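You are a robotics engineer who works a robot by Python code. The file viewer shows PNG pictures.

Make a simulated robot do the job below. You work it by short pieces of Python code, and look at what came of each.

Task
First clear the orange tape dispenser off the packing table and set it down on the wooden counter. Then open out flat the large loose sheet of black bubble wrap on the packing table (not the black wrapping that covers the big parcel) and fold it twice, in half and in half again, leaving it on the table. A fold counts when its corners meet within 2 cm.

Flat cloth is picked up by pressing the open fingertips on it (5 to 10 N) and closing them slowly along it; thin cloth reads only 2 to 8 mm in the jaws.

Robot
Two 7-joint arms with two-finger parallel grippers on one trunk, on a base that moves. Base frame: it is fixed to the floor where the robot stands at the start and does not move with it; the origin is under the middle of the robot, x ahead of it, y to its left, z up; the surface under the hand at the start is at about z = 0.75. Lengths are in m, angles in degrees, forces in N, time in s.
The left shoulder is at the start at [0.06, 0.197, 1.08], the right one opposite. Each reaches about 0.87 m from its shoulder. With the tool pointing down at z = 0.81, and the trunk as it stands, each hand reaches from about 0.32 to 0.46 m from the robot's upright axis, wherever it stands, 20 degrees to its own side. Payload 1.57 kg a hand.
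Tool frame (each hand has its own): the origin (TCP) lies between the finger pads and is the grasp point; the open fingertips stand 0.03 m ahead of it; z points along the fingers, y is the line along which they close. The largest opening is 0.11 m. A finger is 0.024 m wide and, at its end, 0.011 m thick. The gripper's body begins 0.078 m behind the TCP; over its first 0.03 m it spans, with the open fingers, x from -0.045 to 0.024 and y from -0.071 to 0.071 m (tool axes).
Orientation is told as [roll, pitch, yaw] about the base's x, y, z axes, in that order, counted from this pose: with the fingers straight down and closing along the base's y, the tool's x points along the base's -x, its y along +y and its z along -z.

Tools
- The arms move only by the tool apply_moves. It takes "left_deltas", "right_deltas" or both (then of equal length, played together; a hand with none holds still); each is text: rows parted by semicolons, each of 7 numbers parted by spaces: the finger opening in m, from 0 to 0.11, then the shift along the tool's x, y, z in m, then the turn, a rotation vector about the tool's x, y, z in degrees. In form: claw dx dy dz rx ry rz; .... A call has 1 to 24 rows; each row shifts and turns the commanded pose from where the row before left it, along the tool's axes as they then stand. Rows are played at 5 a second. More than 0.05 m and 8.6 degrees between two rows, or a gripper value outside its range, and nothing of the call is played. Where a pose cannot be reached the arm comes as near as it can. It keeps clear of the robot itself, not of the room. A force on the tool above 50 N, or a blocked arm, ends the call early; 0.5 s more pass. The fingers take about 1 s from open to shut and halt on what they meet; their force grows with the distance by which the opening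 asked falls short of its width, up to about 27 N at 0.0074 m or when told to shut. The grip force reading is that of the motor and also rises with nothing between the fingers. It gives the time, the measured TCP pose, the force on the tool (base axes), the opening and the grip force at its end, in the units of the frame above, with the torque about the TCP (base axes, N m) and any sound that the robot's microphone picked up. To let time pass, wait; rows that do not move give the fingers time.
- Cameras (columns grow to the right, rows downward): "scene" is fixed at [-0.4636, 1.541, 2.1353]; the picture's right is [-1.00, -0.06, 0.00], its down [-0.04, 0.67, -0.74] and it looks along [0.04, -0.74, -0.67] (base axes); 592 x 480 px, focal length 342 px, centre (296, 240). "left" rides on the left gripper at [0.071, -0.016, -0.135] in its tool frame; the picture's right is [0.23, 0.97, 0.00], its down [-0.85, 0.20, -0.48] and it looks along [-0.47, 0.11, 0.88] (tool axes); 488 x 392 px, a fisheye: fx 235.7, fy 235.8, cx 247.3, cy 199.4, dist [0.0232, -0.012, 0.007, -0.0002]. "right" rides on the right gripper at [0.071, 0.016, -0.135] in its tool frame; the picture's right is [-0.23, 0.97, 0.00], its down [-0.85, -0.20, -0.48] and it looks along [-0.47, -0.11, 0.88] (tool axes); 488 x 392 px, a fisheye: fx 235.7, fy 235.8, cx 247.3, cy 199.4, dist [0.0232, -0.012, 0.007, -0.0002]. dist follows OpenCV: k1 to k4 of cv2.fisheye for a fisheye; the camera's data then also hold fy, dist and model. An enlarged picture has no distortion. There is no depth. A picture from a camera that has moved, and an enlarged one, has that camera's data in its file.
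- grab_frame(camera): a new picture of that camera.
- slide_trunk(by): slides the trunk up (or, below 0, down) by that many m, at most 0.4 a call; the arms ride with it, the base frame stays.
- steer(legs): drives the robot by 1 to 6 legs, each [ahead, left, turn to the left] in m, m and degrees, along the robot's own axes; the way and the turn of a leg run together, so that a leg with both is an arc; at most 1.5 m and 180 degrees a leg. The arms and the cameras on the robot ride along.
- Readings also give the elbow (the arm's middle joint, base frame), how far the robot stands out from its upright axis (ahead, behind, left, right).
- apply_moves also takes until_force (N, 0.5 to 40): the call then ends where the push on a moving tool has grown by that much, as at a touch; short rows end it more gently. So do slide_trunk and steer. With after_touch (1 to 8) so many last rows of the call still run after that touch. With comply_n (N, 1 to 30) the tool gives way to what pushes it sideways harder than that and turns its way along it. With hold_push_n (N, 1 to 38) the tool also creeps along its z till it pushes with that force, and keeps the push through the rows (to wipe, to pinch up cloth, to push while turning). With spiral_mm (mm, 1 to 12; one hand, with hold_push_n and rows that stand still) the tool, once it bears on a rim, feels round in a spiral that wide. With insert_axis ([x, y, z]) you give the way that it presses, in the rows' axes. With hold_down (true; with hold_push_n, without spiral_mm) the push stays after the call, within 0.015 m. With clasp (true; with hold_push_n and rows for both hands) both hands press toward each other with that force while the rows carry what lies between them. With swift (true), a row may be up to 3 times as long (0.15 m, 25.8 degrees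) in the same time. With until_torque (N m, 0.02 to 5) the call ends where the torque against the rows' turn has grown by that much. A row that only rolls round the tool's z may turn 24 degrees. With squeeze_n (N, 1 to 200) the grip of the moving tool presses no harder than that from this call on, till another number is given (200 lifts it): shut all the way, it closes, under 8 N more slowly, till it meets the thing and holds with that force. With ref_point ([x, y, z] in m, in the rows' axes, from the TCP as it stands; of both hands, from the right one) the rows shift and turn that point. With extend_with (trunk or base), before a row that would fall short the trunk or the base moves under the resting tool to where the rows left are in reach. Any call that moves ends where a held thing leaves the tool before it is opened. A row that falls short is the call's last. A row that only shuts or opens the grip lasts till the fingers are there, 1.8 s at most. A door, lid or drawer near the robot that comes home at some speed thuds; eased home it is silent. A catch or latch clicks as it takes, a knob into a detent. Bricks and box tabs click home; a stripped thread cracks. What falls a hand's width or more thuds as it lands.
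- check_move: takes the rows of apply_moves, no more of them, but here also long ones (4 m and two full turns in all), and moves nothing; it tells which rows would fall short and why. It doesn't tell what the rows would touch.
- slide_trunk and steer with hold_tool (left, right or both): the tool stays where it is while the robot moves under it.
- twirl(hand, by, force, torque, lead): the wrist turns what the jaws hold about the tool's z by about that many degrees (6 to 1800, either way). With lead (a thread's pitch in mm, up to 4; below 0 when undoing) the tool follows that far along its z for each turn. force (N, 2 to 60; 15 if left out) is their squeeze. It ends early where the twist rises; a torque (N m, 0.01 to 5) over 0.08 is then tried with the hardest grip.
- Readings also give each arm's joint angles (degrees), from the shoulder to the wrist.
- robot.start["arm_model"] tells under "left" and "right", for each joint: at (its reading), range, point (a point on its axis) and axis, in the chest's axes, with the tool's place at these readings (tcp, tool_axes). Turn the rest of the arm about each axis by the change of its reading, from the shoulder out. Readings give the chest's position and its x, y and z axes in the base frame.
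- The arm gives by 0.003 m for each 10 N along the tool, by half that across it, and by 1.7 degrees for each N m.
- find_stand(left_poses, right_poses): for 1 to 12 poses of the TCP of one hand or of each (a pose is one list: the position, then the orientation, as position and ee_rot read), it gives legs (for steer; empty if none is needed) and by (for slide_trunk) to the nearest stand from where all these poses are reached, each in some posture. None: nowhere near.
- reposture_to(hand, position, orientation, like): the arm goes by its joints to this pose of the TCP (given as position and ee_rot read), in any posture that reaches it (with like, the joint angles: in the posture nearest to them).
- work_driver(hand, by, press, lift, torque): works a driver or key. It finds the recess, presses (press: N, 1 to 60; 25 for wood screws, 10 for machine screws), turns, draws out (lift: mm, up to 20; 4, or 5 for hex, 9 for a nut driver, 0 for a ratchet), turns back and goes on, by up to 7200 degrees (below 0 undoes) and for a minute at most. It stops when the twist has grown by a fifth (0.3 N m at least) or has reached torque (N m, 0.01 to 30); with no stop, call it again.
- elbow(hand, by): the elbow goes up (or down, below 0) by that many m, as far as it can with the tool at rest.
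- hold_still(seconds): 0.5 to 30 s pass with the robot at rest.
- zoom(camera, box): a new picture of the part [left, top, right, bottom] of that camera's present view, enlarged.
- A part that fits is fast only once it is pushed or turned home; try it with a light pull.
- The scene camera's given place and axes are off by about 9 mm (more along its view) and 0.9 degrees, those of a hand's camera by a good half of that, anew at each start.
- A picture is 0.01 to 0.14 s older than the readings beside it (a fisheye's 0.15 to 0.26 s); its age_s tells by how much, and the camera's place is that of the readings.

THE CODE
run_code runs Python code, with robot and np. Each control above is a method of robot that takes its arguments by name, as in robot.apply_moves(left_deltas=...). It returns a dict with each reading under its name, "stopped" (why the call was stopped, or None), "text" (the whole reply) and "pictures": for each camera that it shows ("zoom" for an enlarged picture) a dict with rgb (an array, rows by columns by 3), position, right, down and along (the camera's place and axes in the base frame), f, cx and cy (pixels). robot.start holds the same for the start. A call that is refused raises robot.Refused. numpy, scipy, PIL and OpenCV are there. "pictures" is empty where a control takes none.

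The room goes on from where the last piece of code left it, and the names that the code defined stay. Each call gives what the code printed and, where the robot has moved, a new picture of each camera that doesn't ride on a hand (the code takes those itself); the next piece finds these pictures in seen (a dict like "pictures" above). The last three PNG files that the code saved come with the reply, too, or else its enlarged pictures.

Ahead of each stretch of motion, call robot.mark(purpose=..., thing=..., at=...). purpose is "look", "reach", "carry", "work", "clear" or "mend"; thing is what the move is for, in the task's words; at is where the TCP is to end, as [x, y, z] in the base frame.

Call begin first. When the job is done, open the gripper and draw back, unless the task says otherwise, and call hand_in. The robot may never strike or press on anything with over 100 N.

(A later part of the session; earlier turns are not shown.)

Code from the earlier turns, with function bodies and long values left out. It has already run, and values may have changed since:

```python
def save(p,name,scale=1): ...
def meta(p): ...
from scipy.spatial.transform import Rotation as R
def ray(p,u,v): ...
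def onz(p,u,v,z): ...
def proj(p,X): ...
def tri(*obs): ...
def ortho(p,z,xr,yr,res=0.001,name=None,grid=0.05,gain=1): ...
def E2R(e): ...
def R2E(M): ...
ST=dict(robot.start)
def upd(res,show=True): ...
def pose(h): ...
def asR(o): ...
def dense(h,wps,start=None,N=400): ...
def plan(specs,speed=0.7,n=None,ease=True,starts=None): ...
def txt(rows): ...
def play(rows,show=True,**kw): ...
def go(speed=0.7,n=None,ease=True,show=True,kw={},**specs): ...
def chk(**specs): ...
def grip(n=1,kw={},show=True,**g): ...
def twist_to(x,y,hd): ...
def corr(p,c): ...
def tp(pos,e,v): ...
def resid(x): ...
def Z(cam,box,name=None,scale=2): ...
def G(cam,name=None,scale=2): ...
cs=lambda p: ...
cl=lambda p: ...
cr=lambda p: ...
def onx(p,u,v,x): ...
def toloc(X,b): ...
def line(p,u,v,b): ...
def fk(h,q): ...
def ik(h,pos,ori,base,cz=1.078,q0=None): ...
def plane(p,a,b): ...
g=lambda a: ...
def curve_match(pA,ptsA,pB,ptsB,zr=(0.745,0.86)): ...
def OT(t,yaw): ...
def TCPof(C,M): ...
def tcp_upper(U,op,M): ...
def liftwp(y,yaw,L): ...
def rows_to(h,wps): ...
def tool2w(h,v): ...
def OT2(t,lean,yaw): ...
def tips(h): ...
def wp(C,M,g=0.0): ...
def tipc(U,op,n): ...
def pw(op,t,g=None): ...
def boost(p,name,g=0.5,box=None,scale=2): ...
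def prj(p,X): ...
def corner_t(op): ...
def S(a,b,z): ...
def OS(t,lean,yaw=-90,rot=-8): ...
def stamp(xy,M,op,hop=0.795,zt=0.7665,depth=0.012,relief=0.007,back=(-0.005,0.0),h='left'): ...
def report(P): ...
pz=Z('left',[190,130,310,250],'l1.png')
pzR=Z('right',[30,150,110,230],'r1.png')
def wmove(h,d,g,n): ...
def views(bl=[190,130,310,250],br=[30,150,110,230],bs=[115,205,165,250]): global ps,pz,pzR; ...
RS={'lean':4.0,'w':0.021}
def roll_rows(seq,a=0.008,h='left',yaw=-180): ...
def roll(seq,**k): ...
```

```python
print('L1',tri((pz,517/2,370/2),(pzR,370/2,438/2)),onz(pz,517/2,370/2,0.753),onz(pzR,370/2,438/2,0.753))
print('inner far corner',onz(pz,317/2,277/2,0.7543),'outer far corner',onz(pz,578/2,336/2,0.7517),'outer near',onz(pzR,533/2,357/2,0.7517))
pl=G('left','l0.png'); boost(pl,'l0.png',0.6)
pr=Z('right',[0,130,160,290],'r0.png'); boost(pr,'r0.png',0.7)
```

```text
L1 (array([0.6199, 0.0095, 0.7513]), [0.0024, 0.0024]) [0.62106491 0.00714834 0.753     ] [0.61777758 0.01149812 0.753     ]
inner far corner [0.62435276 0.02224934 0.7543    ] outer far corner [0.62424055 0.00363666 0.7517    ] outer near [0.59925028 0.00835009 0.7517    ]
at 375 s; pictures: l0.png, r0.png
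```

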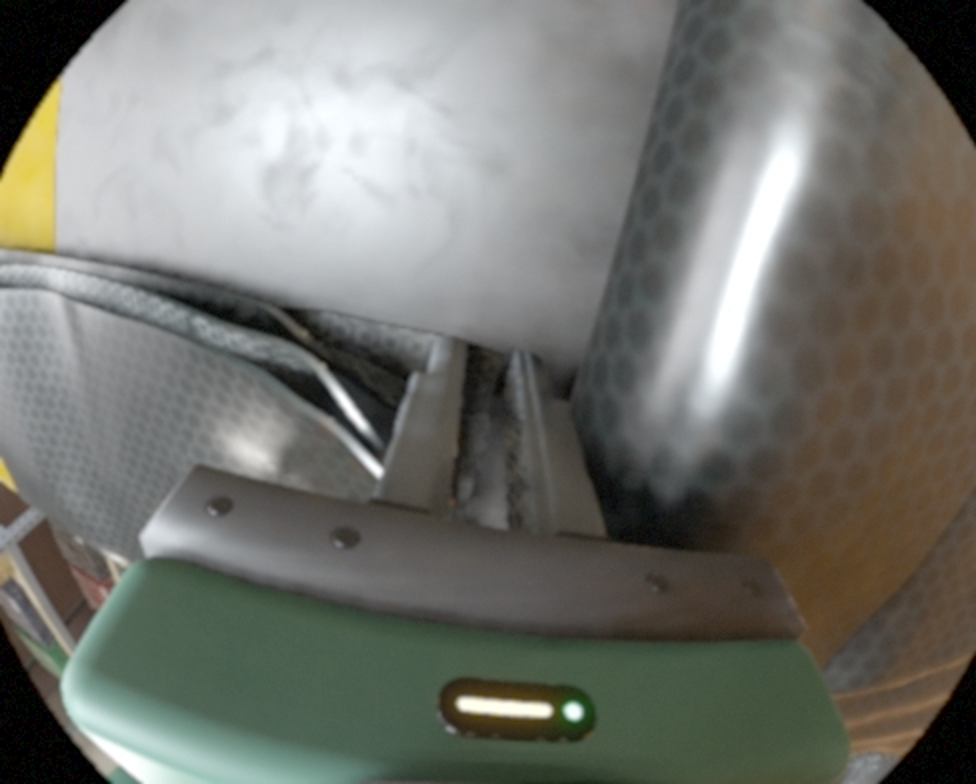

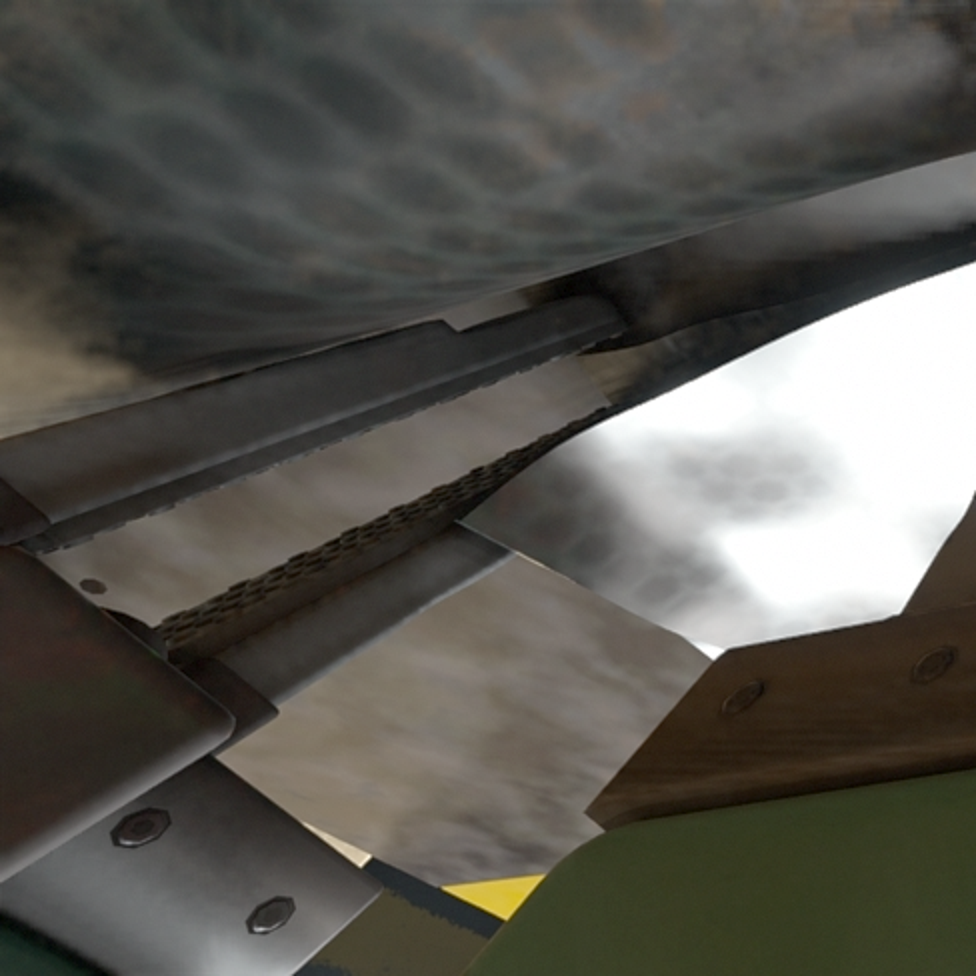

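```python
res=play({'left':wmove('left',[0,0.004,0.002],0.0175,2)})
print(tips('left').round(4),ST['left_moment'])
views(bl=[205,145,295,235],br=[45,155,105,215])
```

```text
t 376.1 stopped: None
  left [0.6116, 0.016, 0.7836] [-8.5, -0.1, -179.9] F [-0.4, -2.6, 2.9] op 0.0174 gf 0.7 q [-3.1, 57.7, 32.1, 88.6, -45.8, 52.1, -124.2]
  right [0.4413, 0.0436, 0.792] [-0.7, -5.8, 90.3] F [0.6, -1.6, 11.8] op 0.0594 gf 0.0 q [-2.9, 45.6, 42.7, 123.8, -60.7, 28.6, 1.1]
  base [0.1089, -0.0063, 0.1] chest [0.1081, -0.0107, 1.0819]
   ["left joints allow a turn about the tool's z of: [60.0, -170.0]", 'stops so far: 1']
[0.6115 0.0204 0.7539] [-0.15, -0.02, -0.05]
at 378 s; pictures: scene, l1.png, r1.png, s1.png
```

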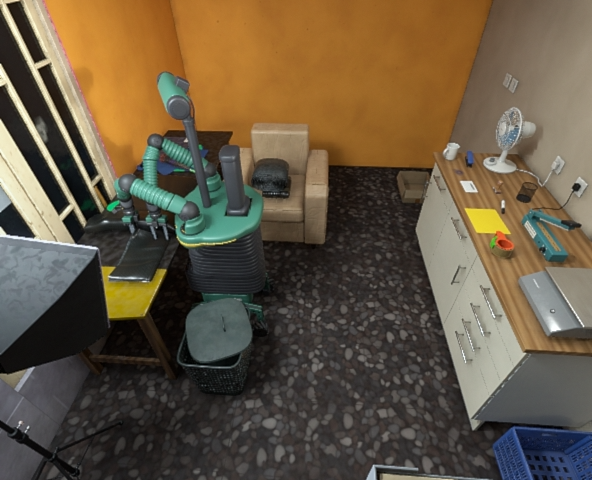

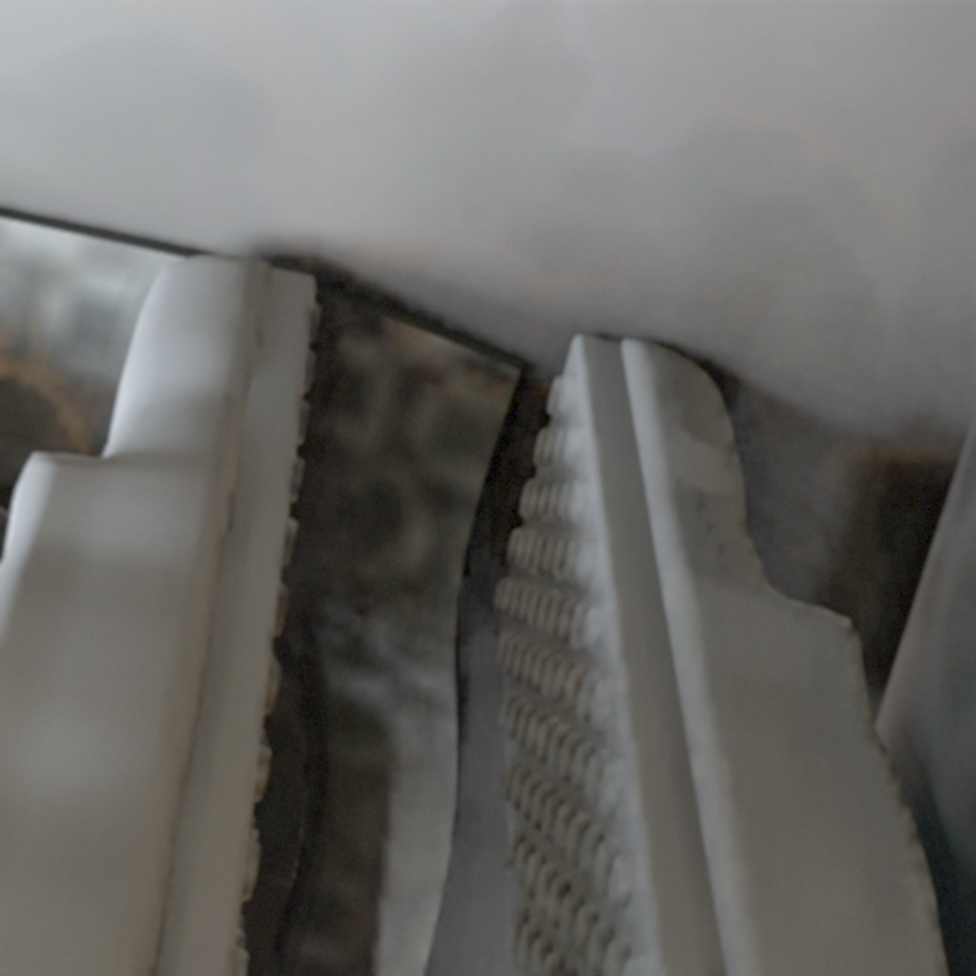

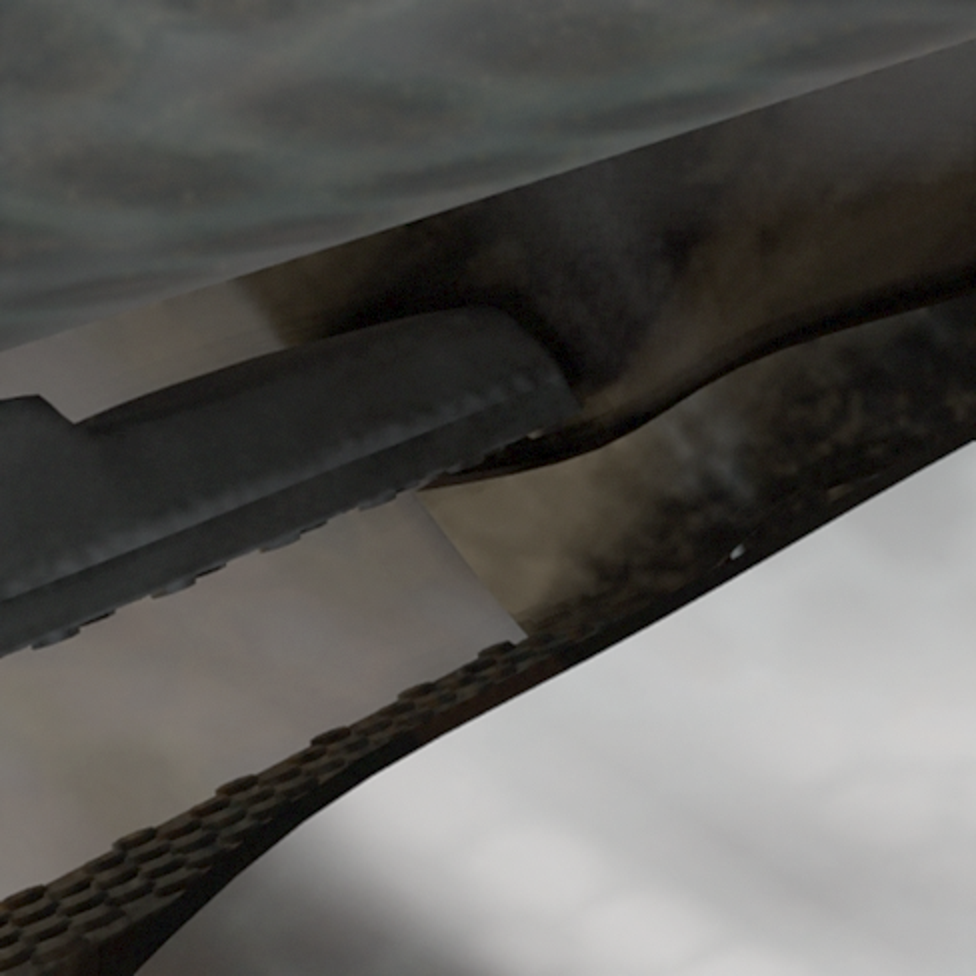

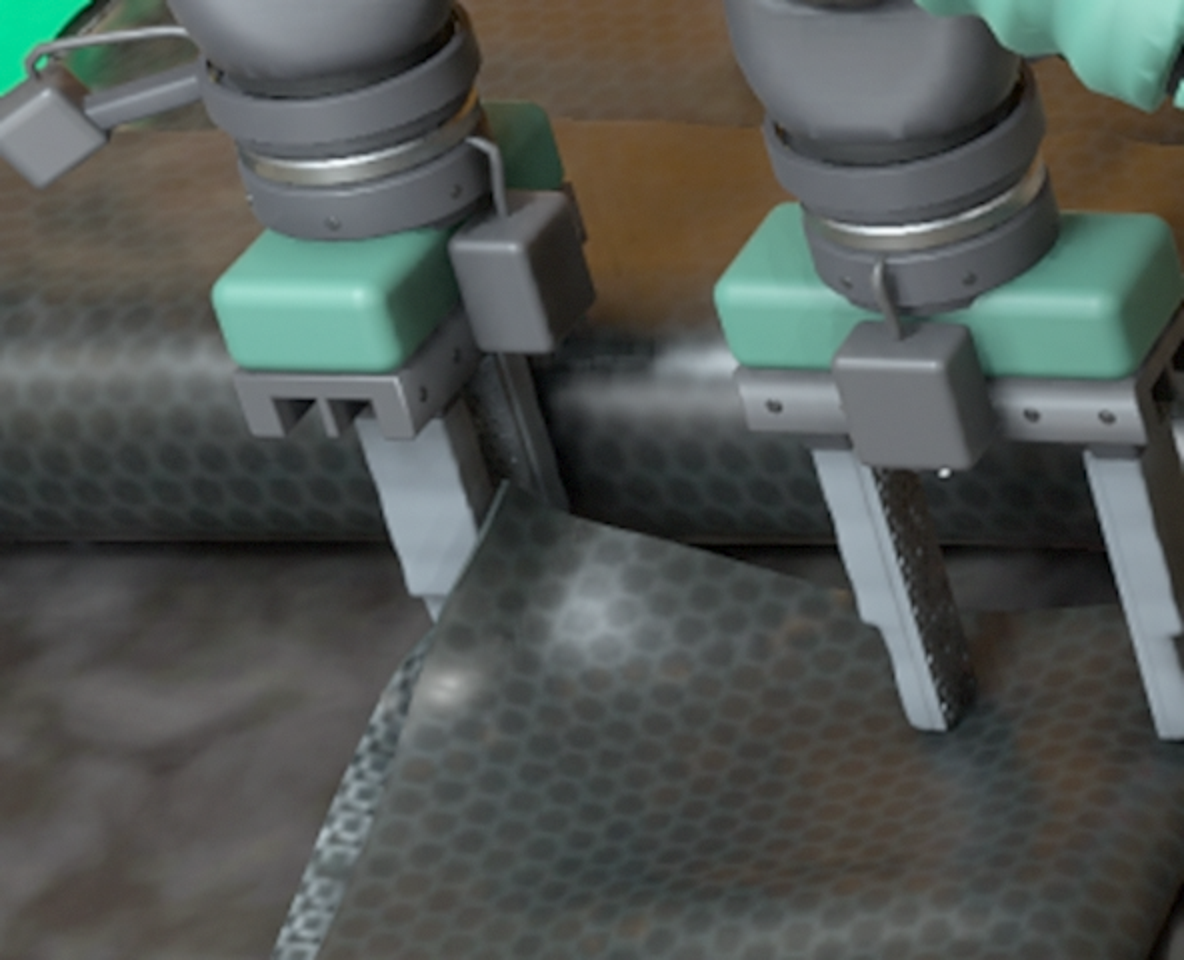

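```python
M=asR(pose('left')[1]); w0=0.0175
Qo=tool2w('left',[0,w0/2,0.03]); print(np.round(Qo,4))
def pose_outer(Q,lean,w,yaw=-180):
    M=OT2(0,lean,yaw); return (np.array(Q)-M@np.array([0,w/2,0.03]),M,w)
Q=np.array(Qo)+[0,-0.005,0]
W=[pose_outer(Q+[0,0.003,0.001],8.5,0.024),pose_outer(Q+[0,0.001,0.002],8.5,0.031),pose_outer(Q+[0,0,0.002],8,0.038),pose_outer(Q+[0,0,0.001],6,0.038),pose_outer(Q+[0,0,-0.001],4,0.038),pose_outer(Q+[0,0,-0.003],3.5,0.038)]
r=rows_to('left',W); print(r.round(4)); print(robot.check_move(left_deltas=txt(r))['text'])
res=play({'left':r}); print(tips('left').round(4),ST['left_moment'])
views(bl=[195,135,305,245],br=[35,150,115,230])
```

```text
[0.6116 0.0118 0.7526]
[[ 2.400e-02 -0.000e+00 -1.400e-03 -1.300e-03  1.000e-04  1.137e-01
   8.410e-02]
 [ 3.100e-02  0.000e+00 -1.700e-03 -1.300e-03  0.000e+00  0.000e+00
   0.000e+00]
 [ 3.800e-02  0.000e+00 -2.800e-03  0.000e+00 -5.000e-01 -0.000e+00
  -0.000e+00]
 [ 3.800e-02  0.000e+00 -9.000e-04  1.700e-03 -2.000e+00 -0.000e+00
   0.000e+00]
 [ 3.800e-02  0.000e+00 -8.000e-04  2.700e-03 -2.000e+00 -0.000e+00
  -0.000e+00]
 [ 3.800e-02  0.000e+00 -1.000e-04  2.200e-03 -5.000e-01 -0.000e+00
  -0.000e+00]]
every row is in reach
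t 379.3 stopped: None
  left [0.612, 0.0256, 0.7822] [-3.9, 0.3, -179.9] F [-1.7, -0.6, 7.5] op 0.038 gf 0.1 q [1.5, 56.5, 33.5, 92.3, -45.3, 47.1, -126.4]
  right [0.4412, 0.0439, 0.792] [-0.7, -5.7, 90.3] F [-0.4, -0.8, 11.1] op 0.0594 gf 0.1 q [-2.9, 45.7, 42.6, 123.8, -60.7, 28.6, 1.1]
  base [0.1089, -0.0063, 0.1] chest [0.1094, -0.0085, 1.0818]
   ["left joints allow a turn about the tool's z of: [50.0, -190.0]", 'stops so far: 1']
[0.6122 0.0276 0.7523] [-0.02, 0.11, 0.0]
at 380 s; pictures: scene, l1.png, r1.png, s1.png
```

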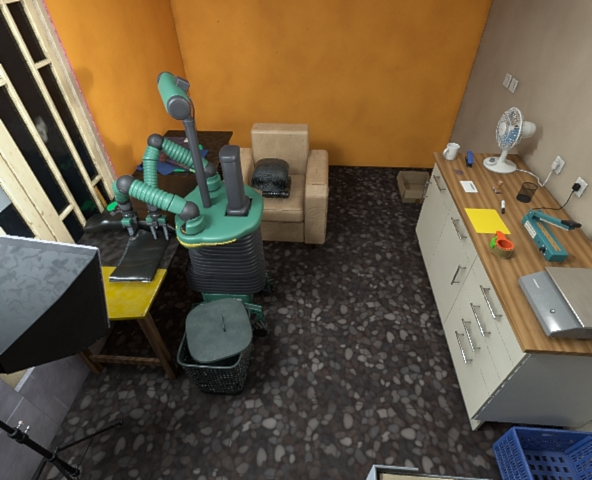

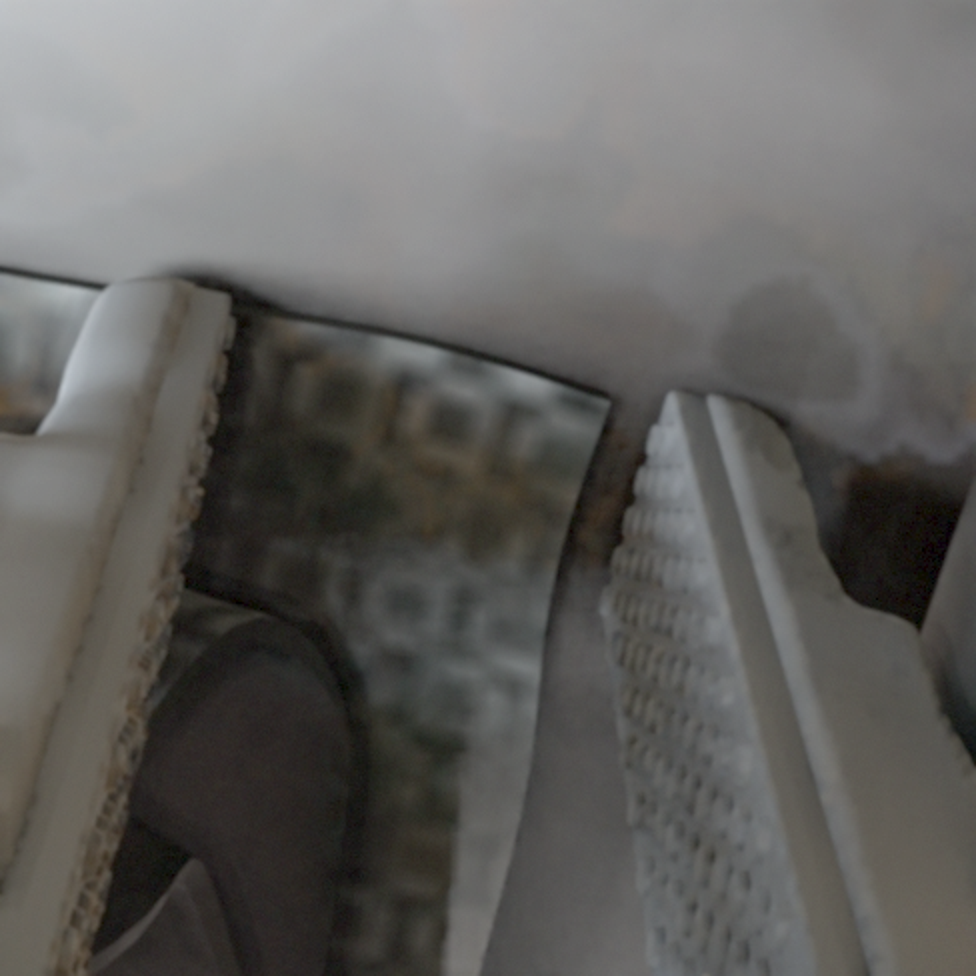

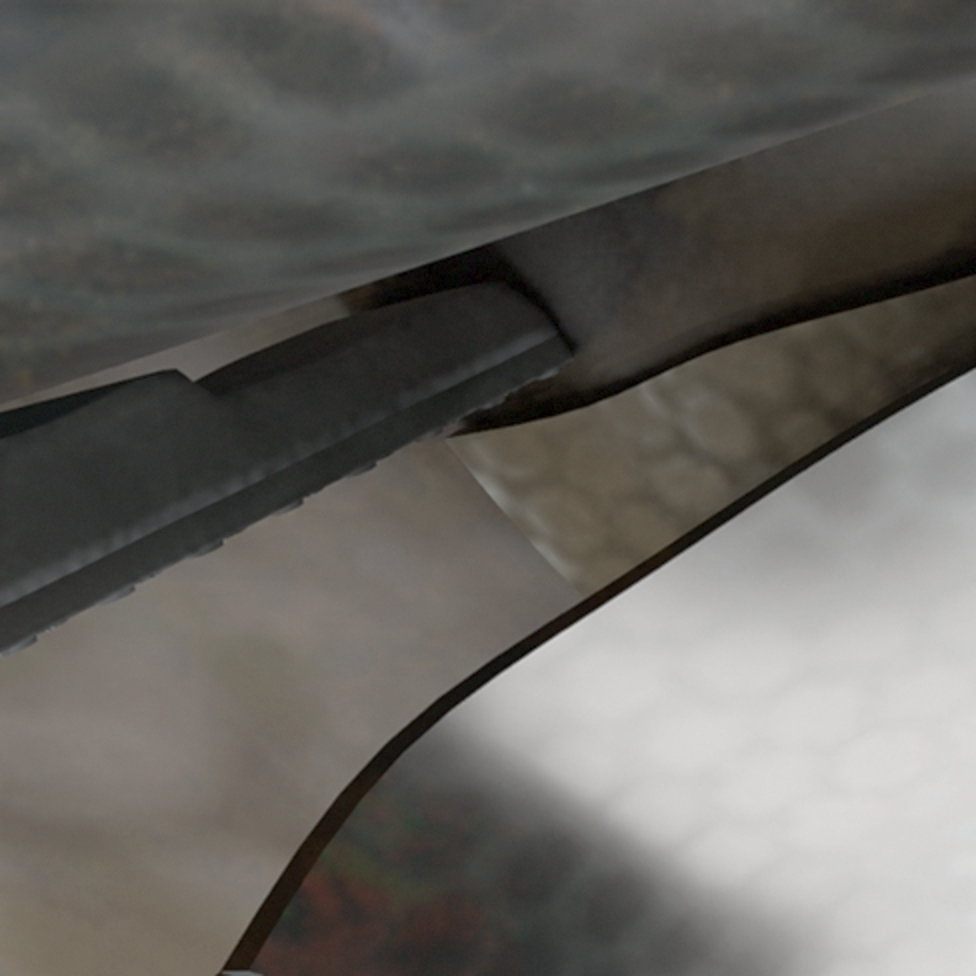

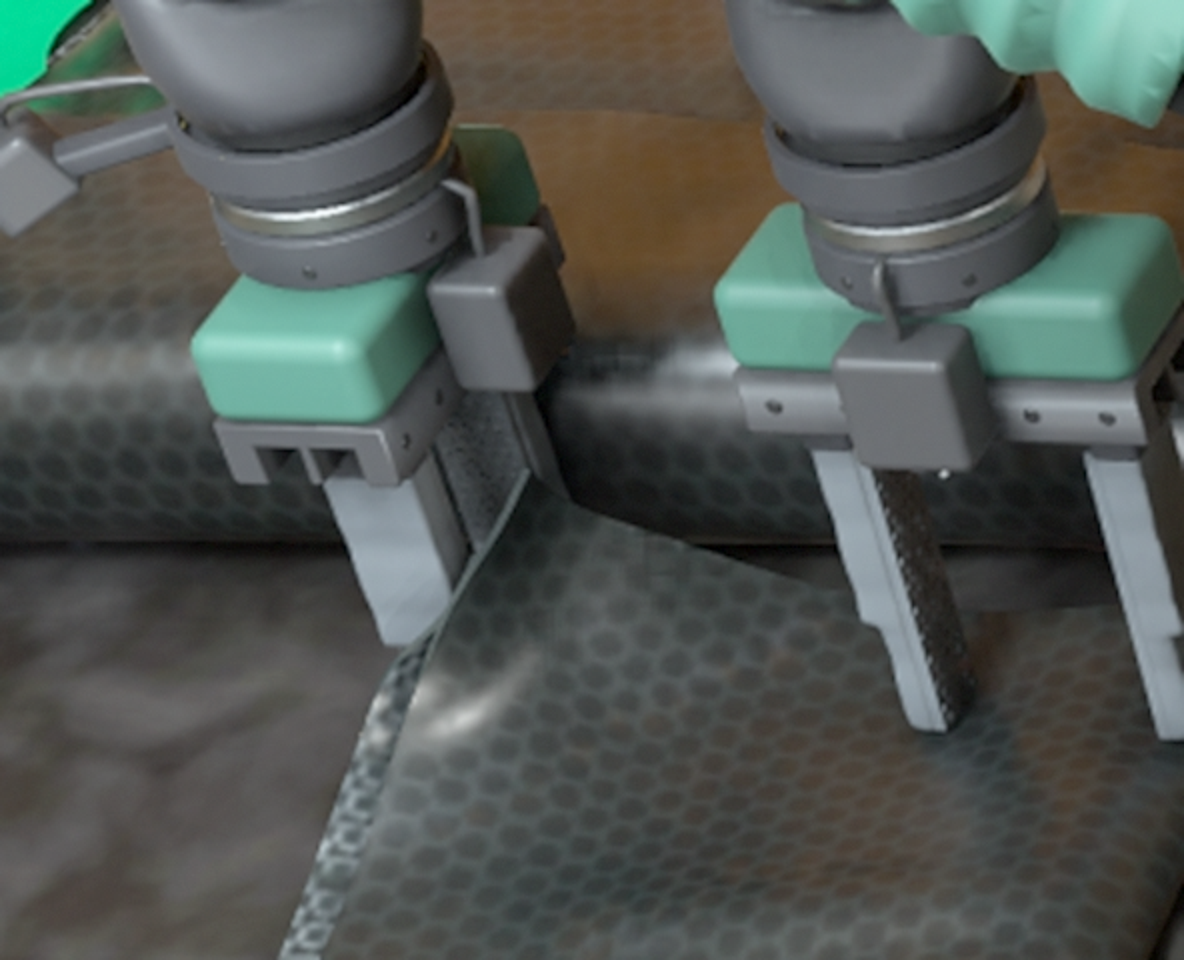

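```python
RS['lean'],RS['w']=3.5,0.038
roll([(3.5,0.035),(3.5,0.032),(4,0.029),(4,0.026)])
views(bl=[195,135,305,245],br=[35,150,115,230])
```

```text
t 381.3 stopped: None
  left [0.6127, 0.0303, 0.7822] [-4.4, 0.2, 180.0] F [-1.2, -1.7, 7.8] op 0.0264 gf 3.4 q [2.0, 56.4, 33.4, 92.4, -45.3, 47.3, -126.9]
  right [0.4413, 0.0439, 0.792] [-0.7, -5.8, 90.3] F [0.6, -0.6, 10.4] op 0.0594 gf 0.5 q [-2.9, 45.7, 42.6, 123.8, -60.8, 28.5, 1.0]
  base [0.1089, -0.0063, 0.1] chest [0.1092, -0.0088, 1.0817]
   ["left joints allow a turn about the tool's z of: [50.0, -190.0]", 'stops so far: 1']
[0.6128 0.0326 0.7523] [0.06, 0.09, 0.03]
at 382 s; pictures: scene, l1.png, r1.png, s1.png
```

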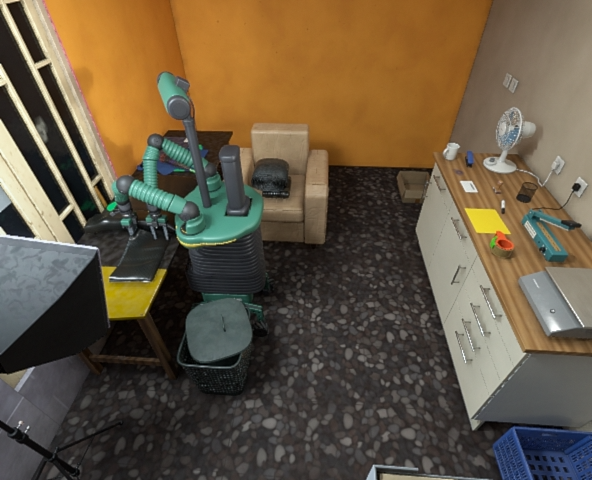

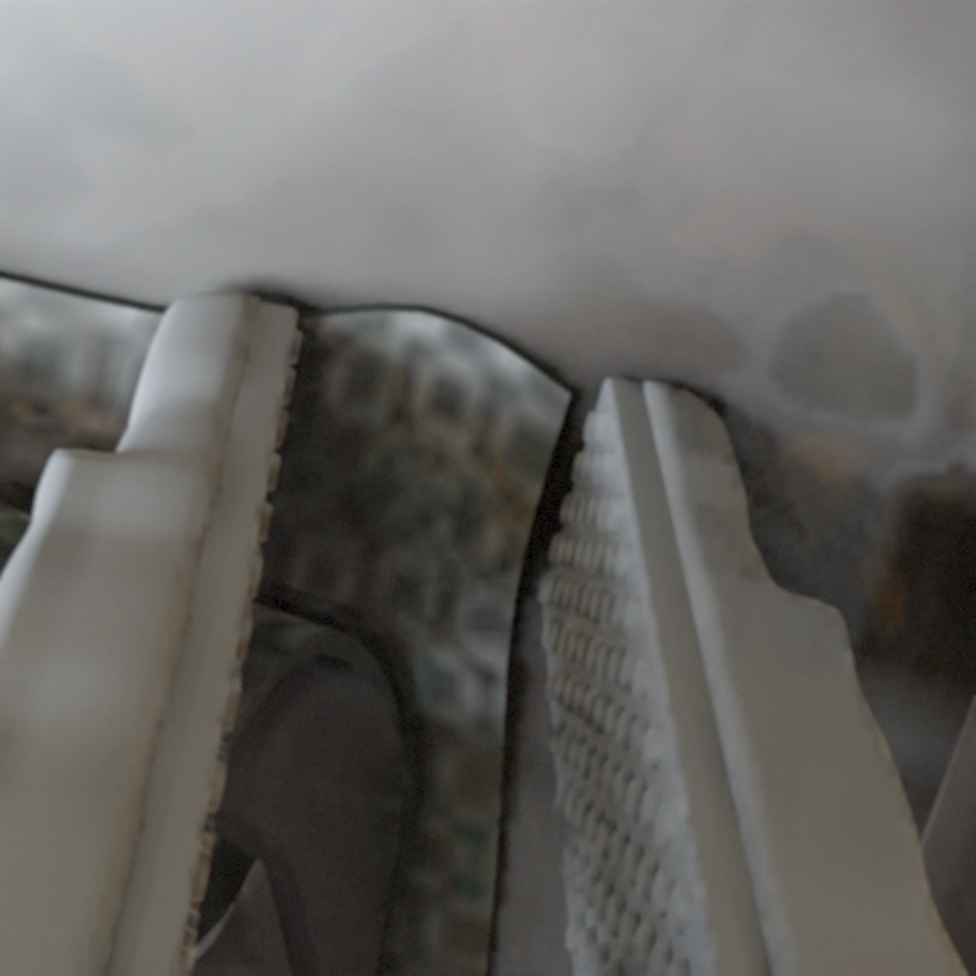

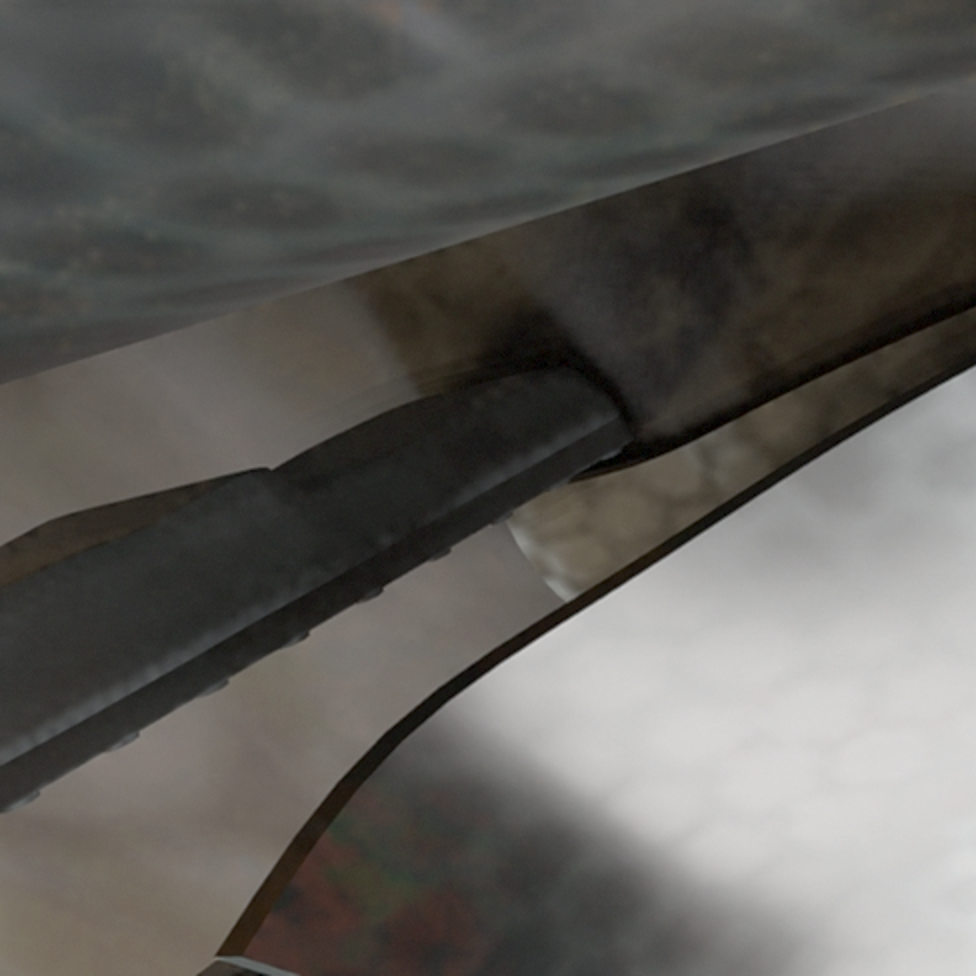

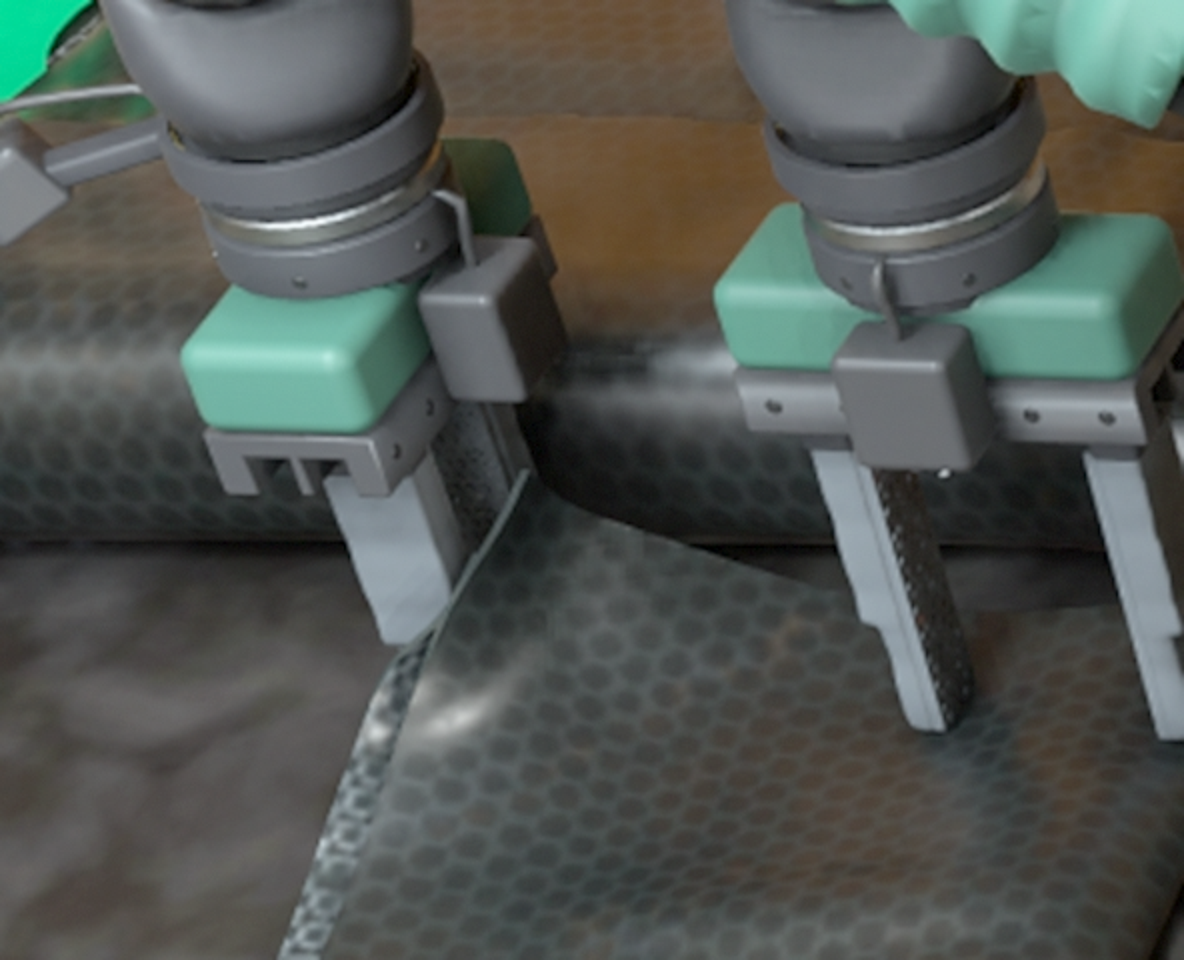

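```python
roll([(4,0.022),(4,0.018),(4,0.014),(4,0.010),(4,0.006),(4,0.002)])
views(bl=[205,145,295,235],br=[35,150,115,230])
```

```text
t 383.3 stopped: None
  left [0.6119, 0.0405, 0.7832] [-4.2, -0.1, -180.0] F [-3.1, -3.1, 10.1] op 0.0087 gf 12.9 q [3.7, 55.8, 33.5, 93.6, -45.1, 46.9, -128.1]
  right [0.4407, 0.0442, 0.7933] [-1.0, -5.9, 90.5] F [1.0, -0.3, 9.8] op 0.0597 gf 0.9 q [-3.1, 45.6, 42.4, 123.8, -61.1, 28.3, 1.2]
  base [0.1089, -0.0063, 0.1] chest [0.1089, -0.0089, 1.0817]
   ["left joints allow a turn about the tool's z of: [50.0, -200.0]", 'stops so far: 1']
[0.6118 0.0427 0.7533] [0.04, 0.09, 0.09]
at 383 s; pictures: scene, l1.png, r1.png, s1.png
```

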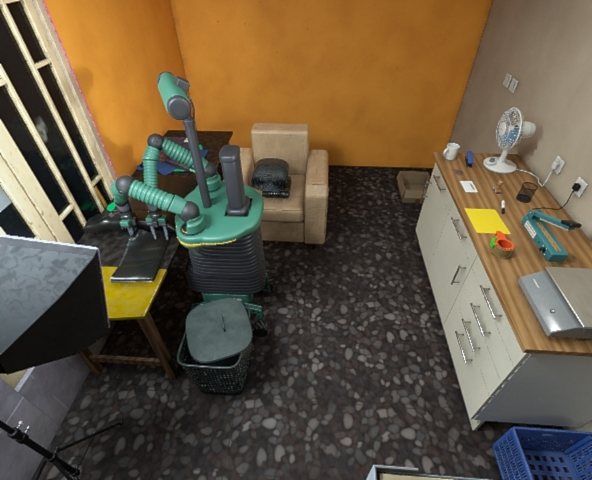

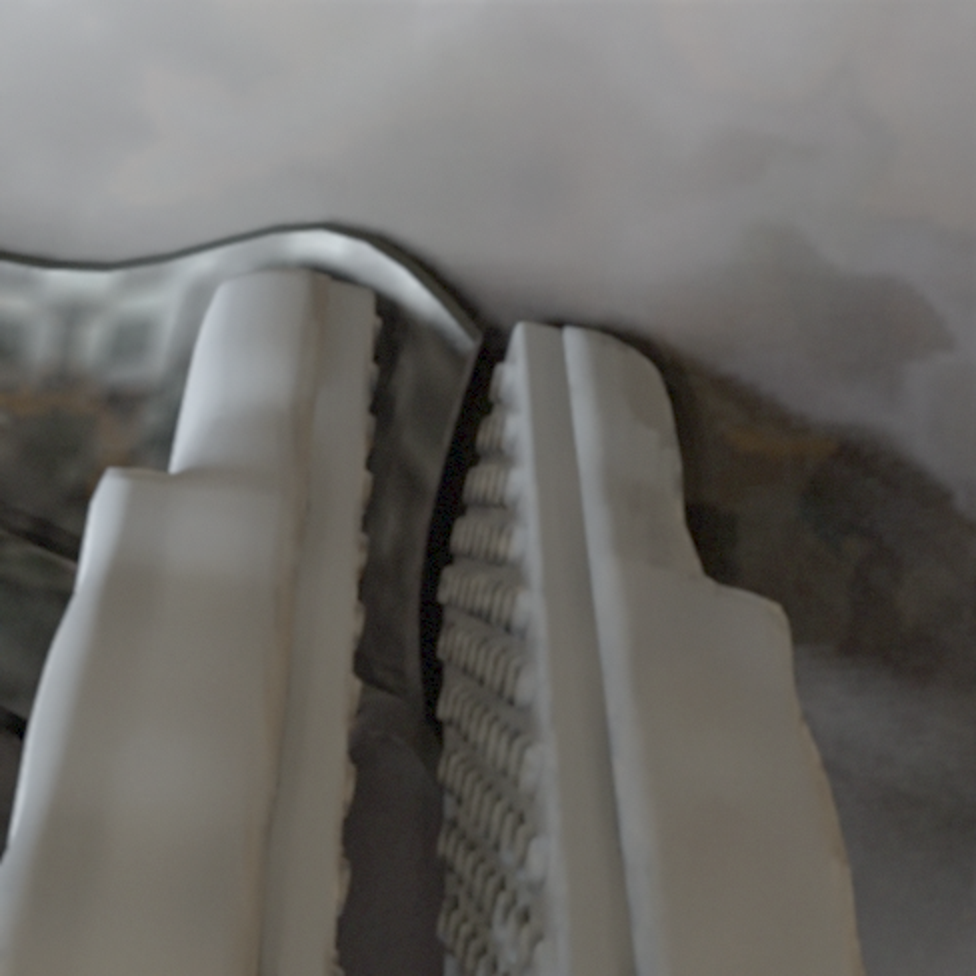

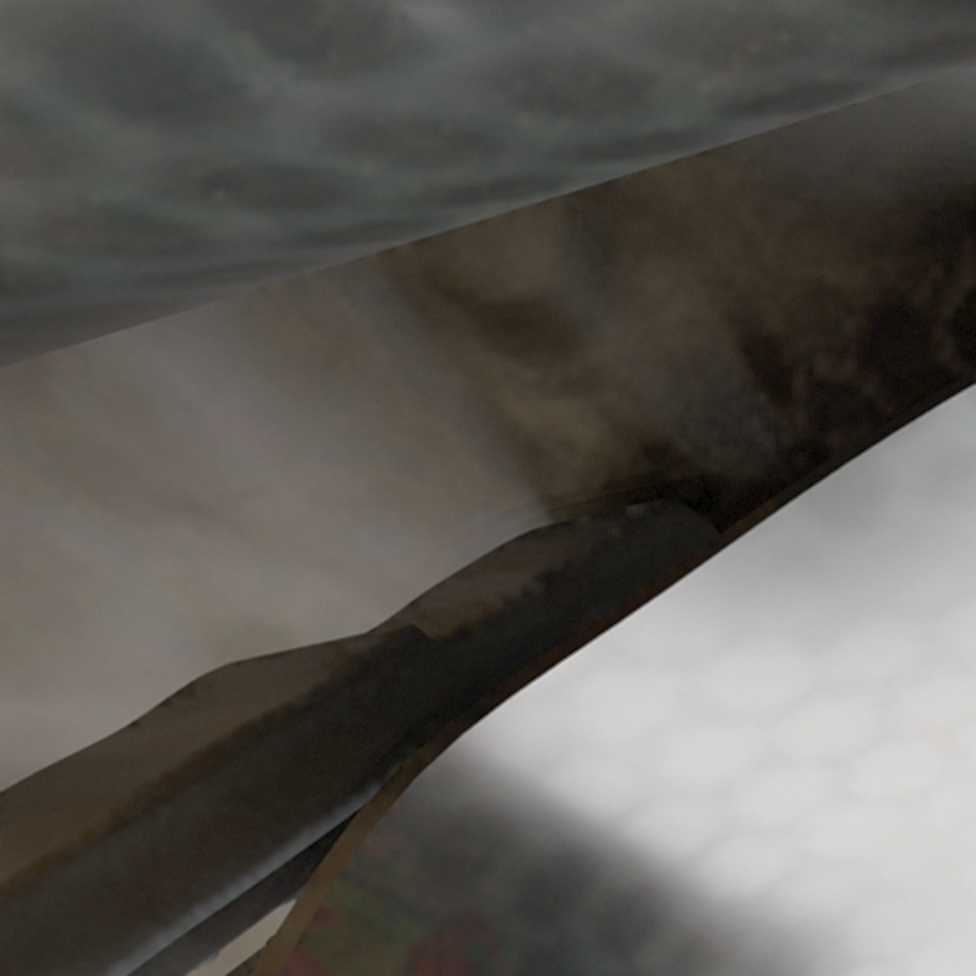

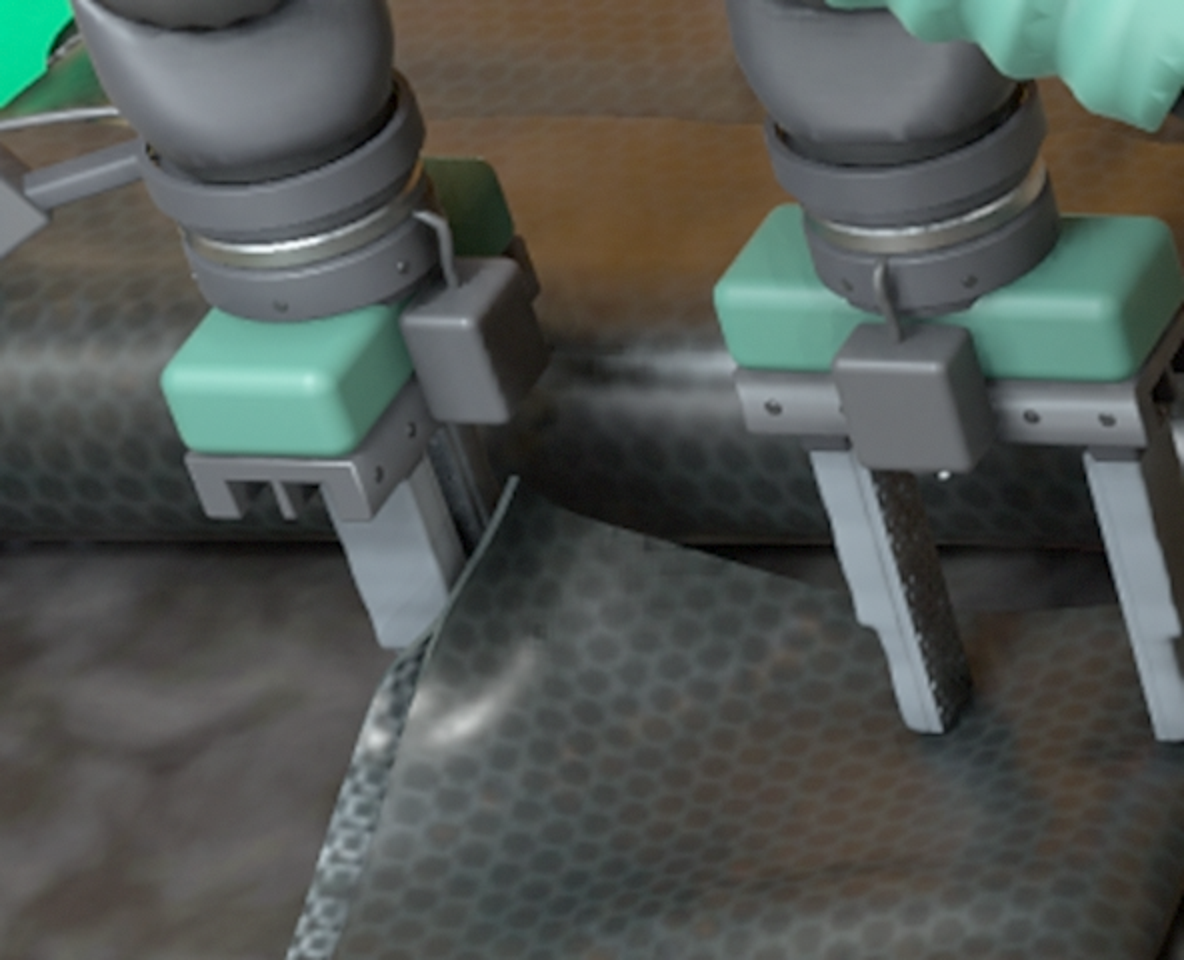

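```python
pz=Z('left',[215,155,265,205],'l1.png'); boost(pz,'l1.png',0.5)
pl=Z('left',[130,110,330,270],'l0.png'); boost(pl,'l0.png',0.55)
ps=Z('scene',[122,222,146,246],'s1.png'); boost(ps,'s1.png',0.55)
```

```text
at 383 s; pictures: l1.png, l0.png, s1.png
```

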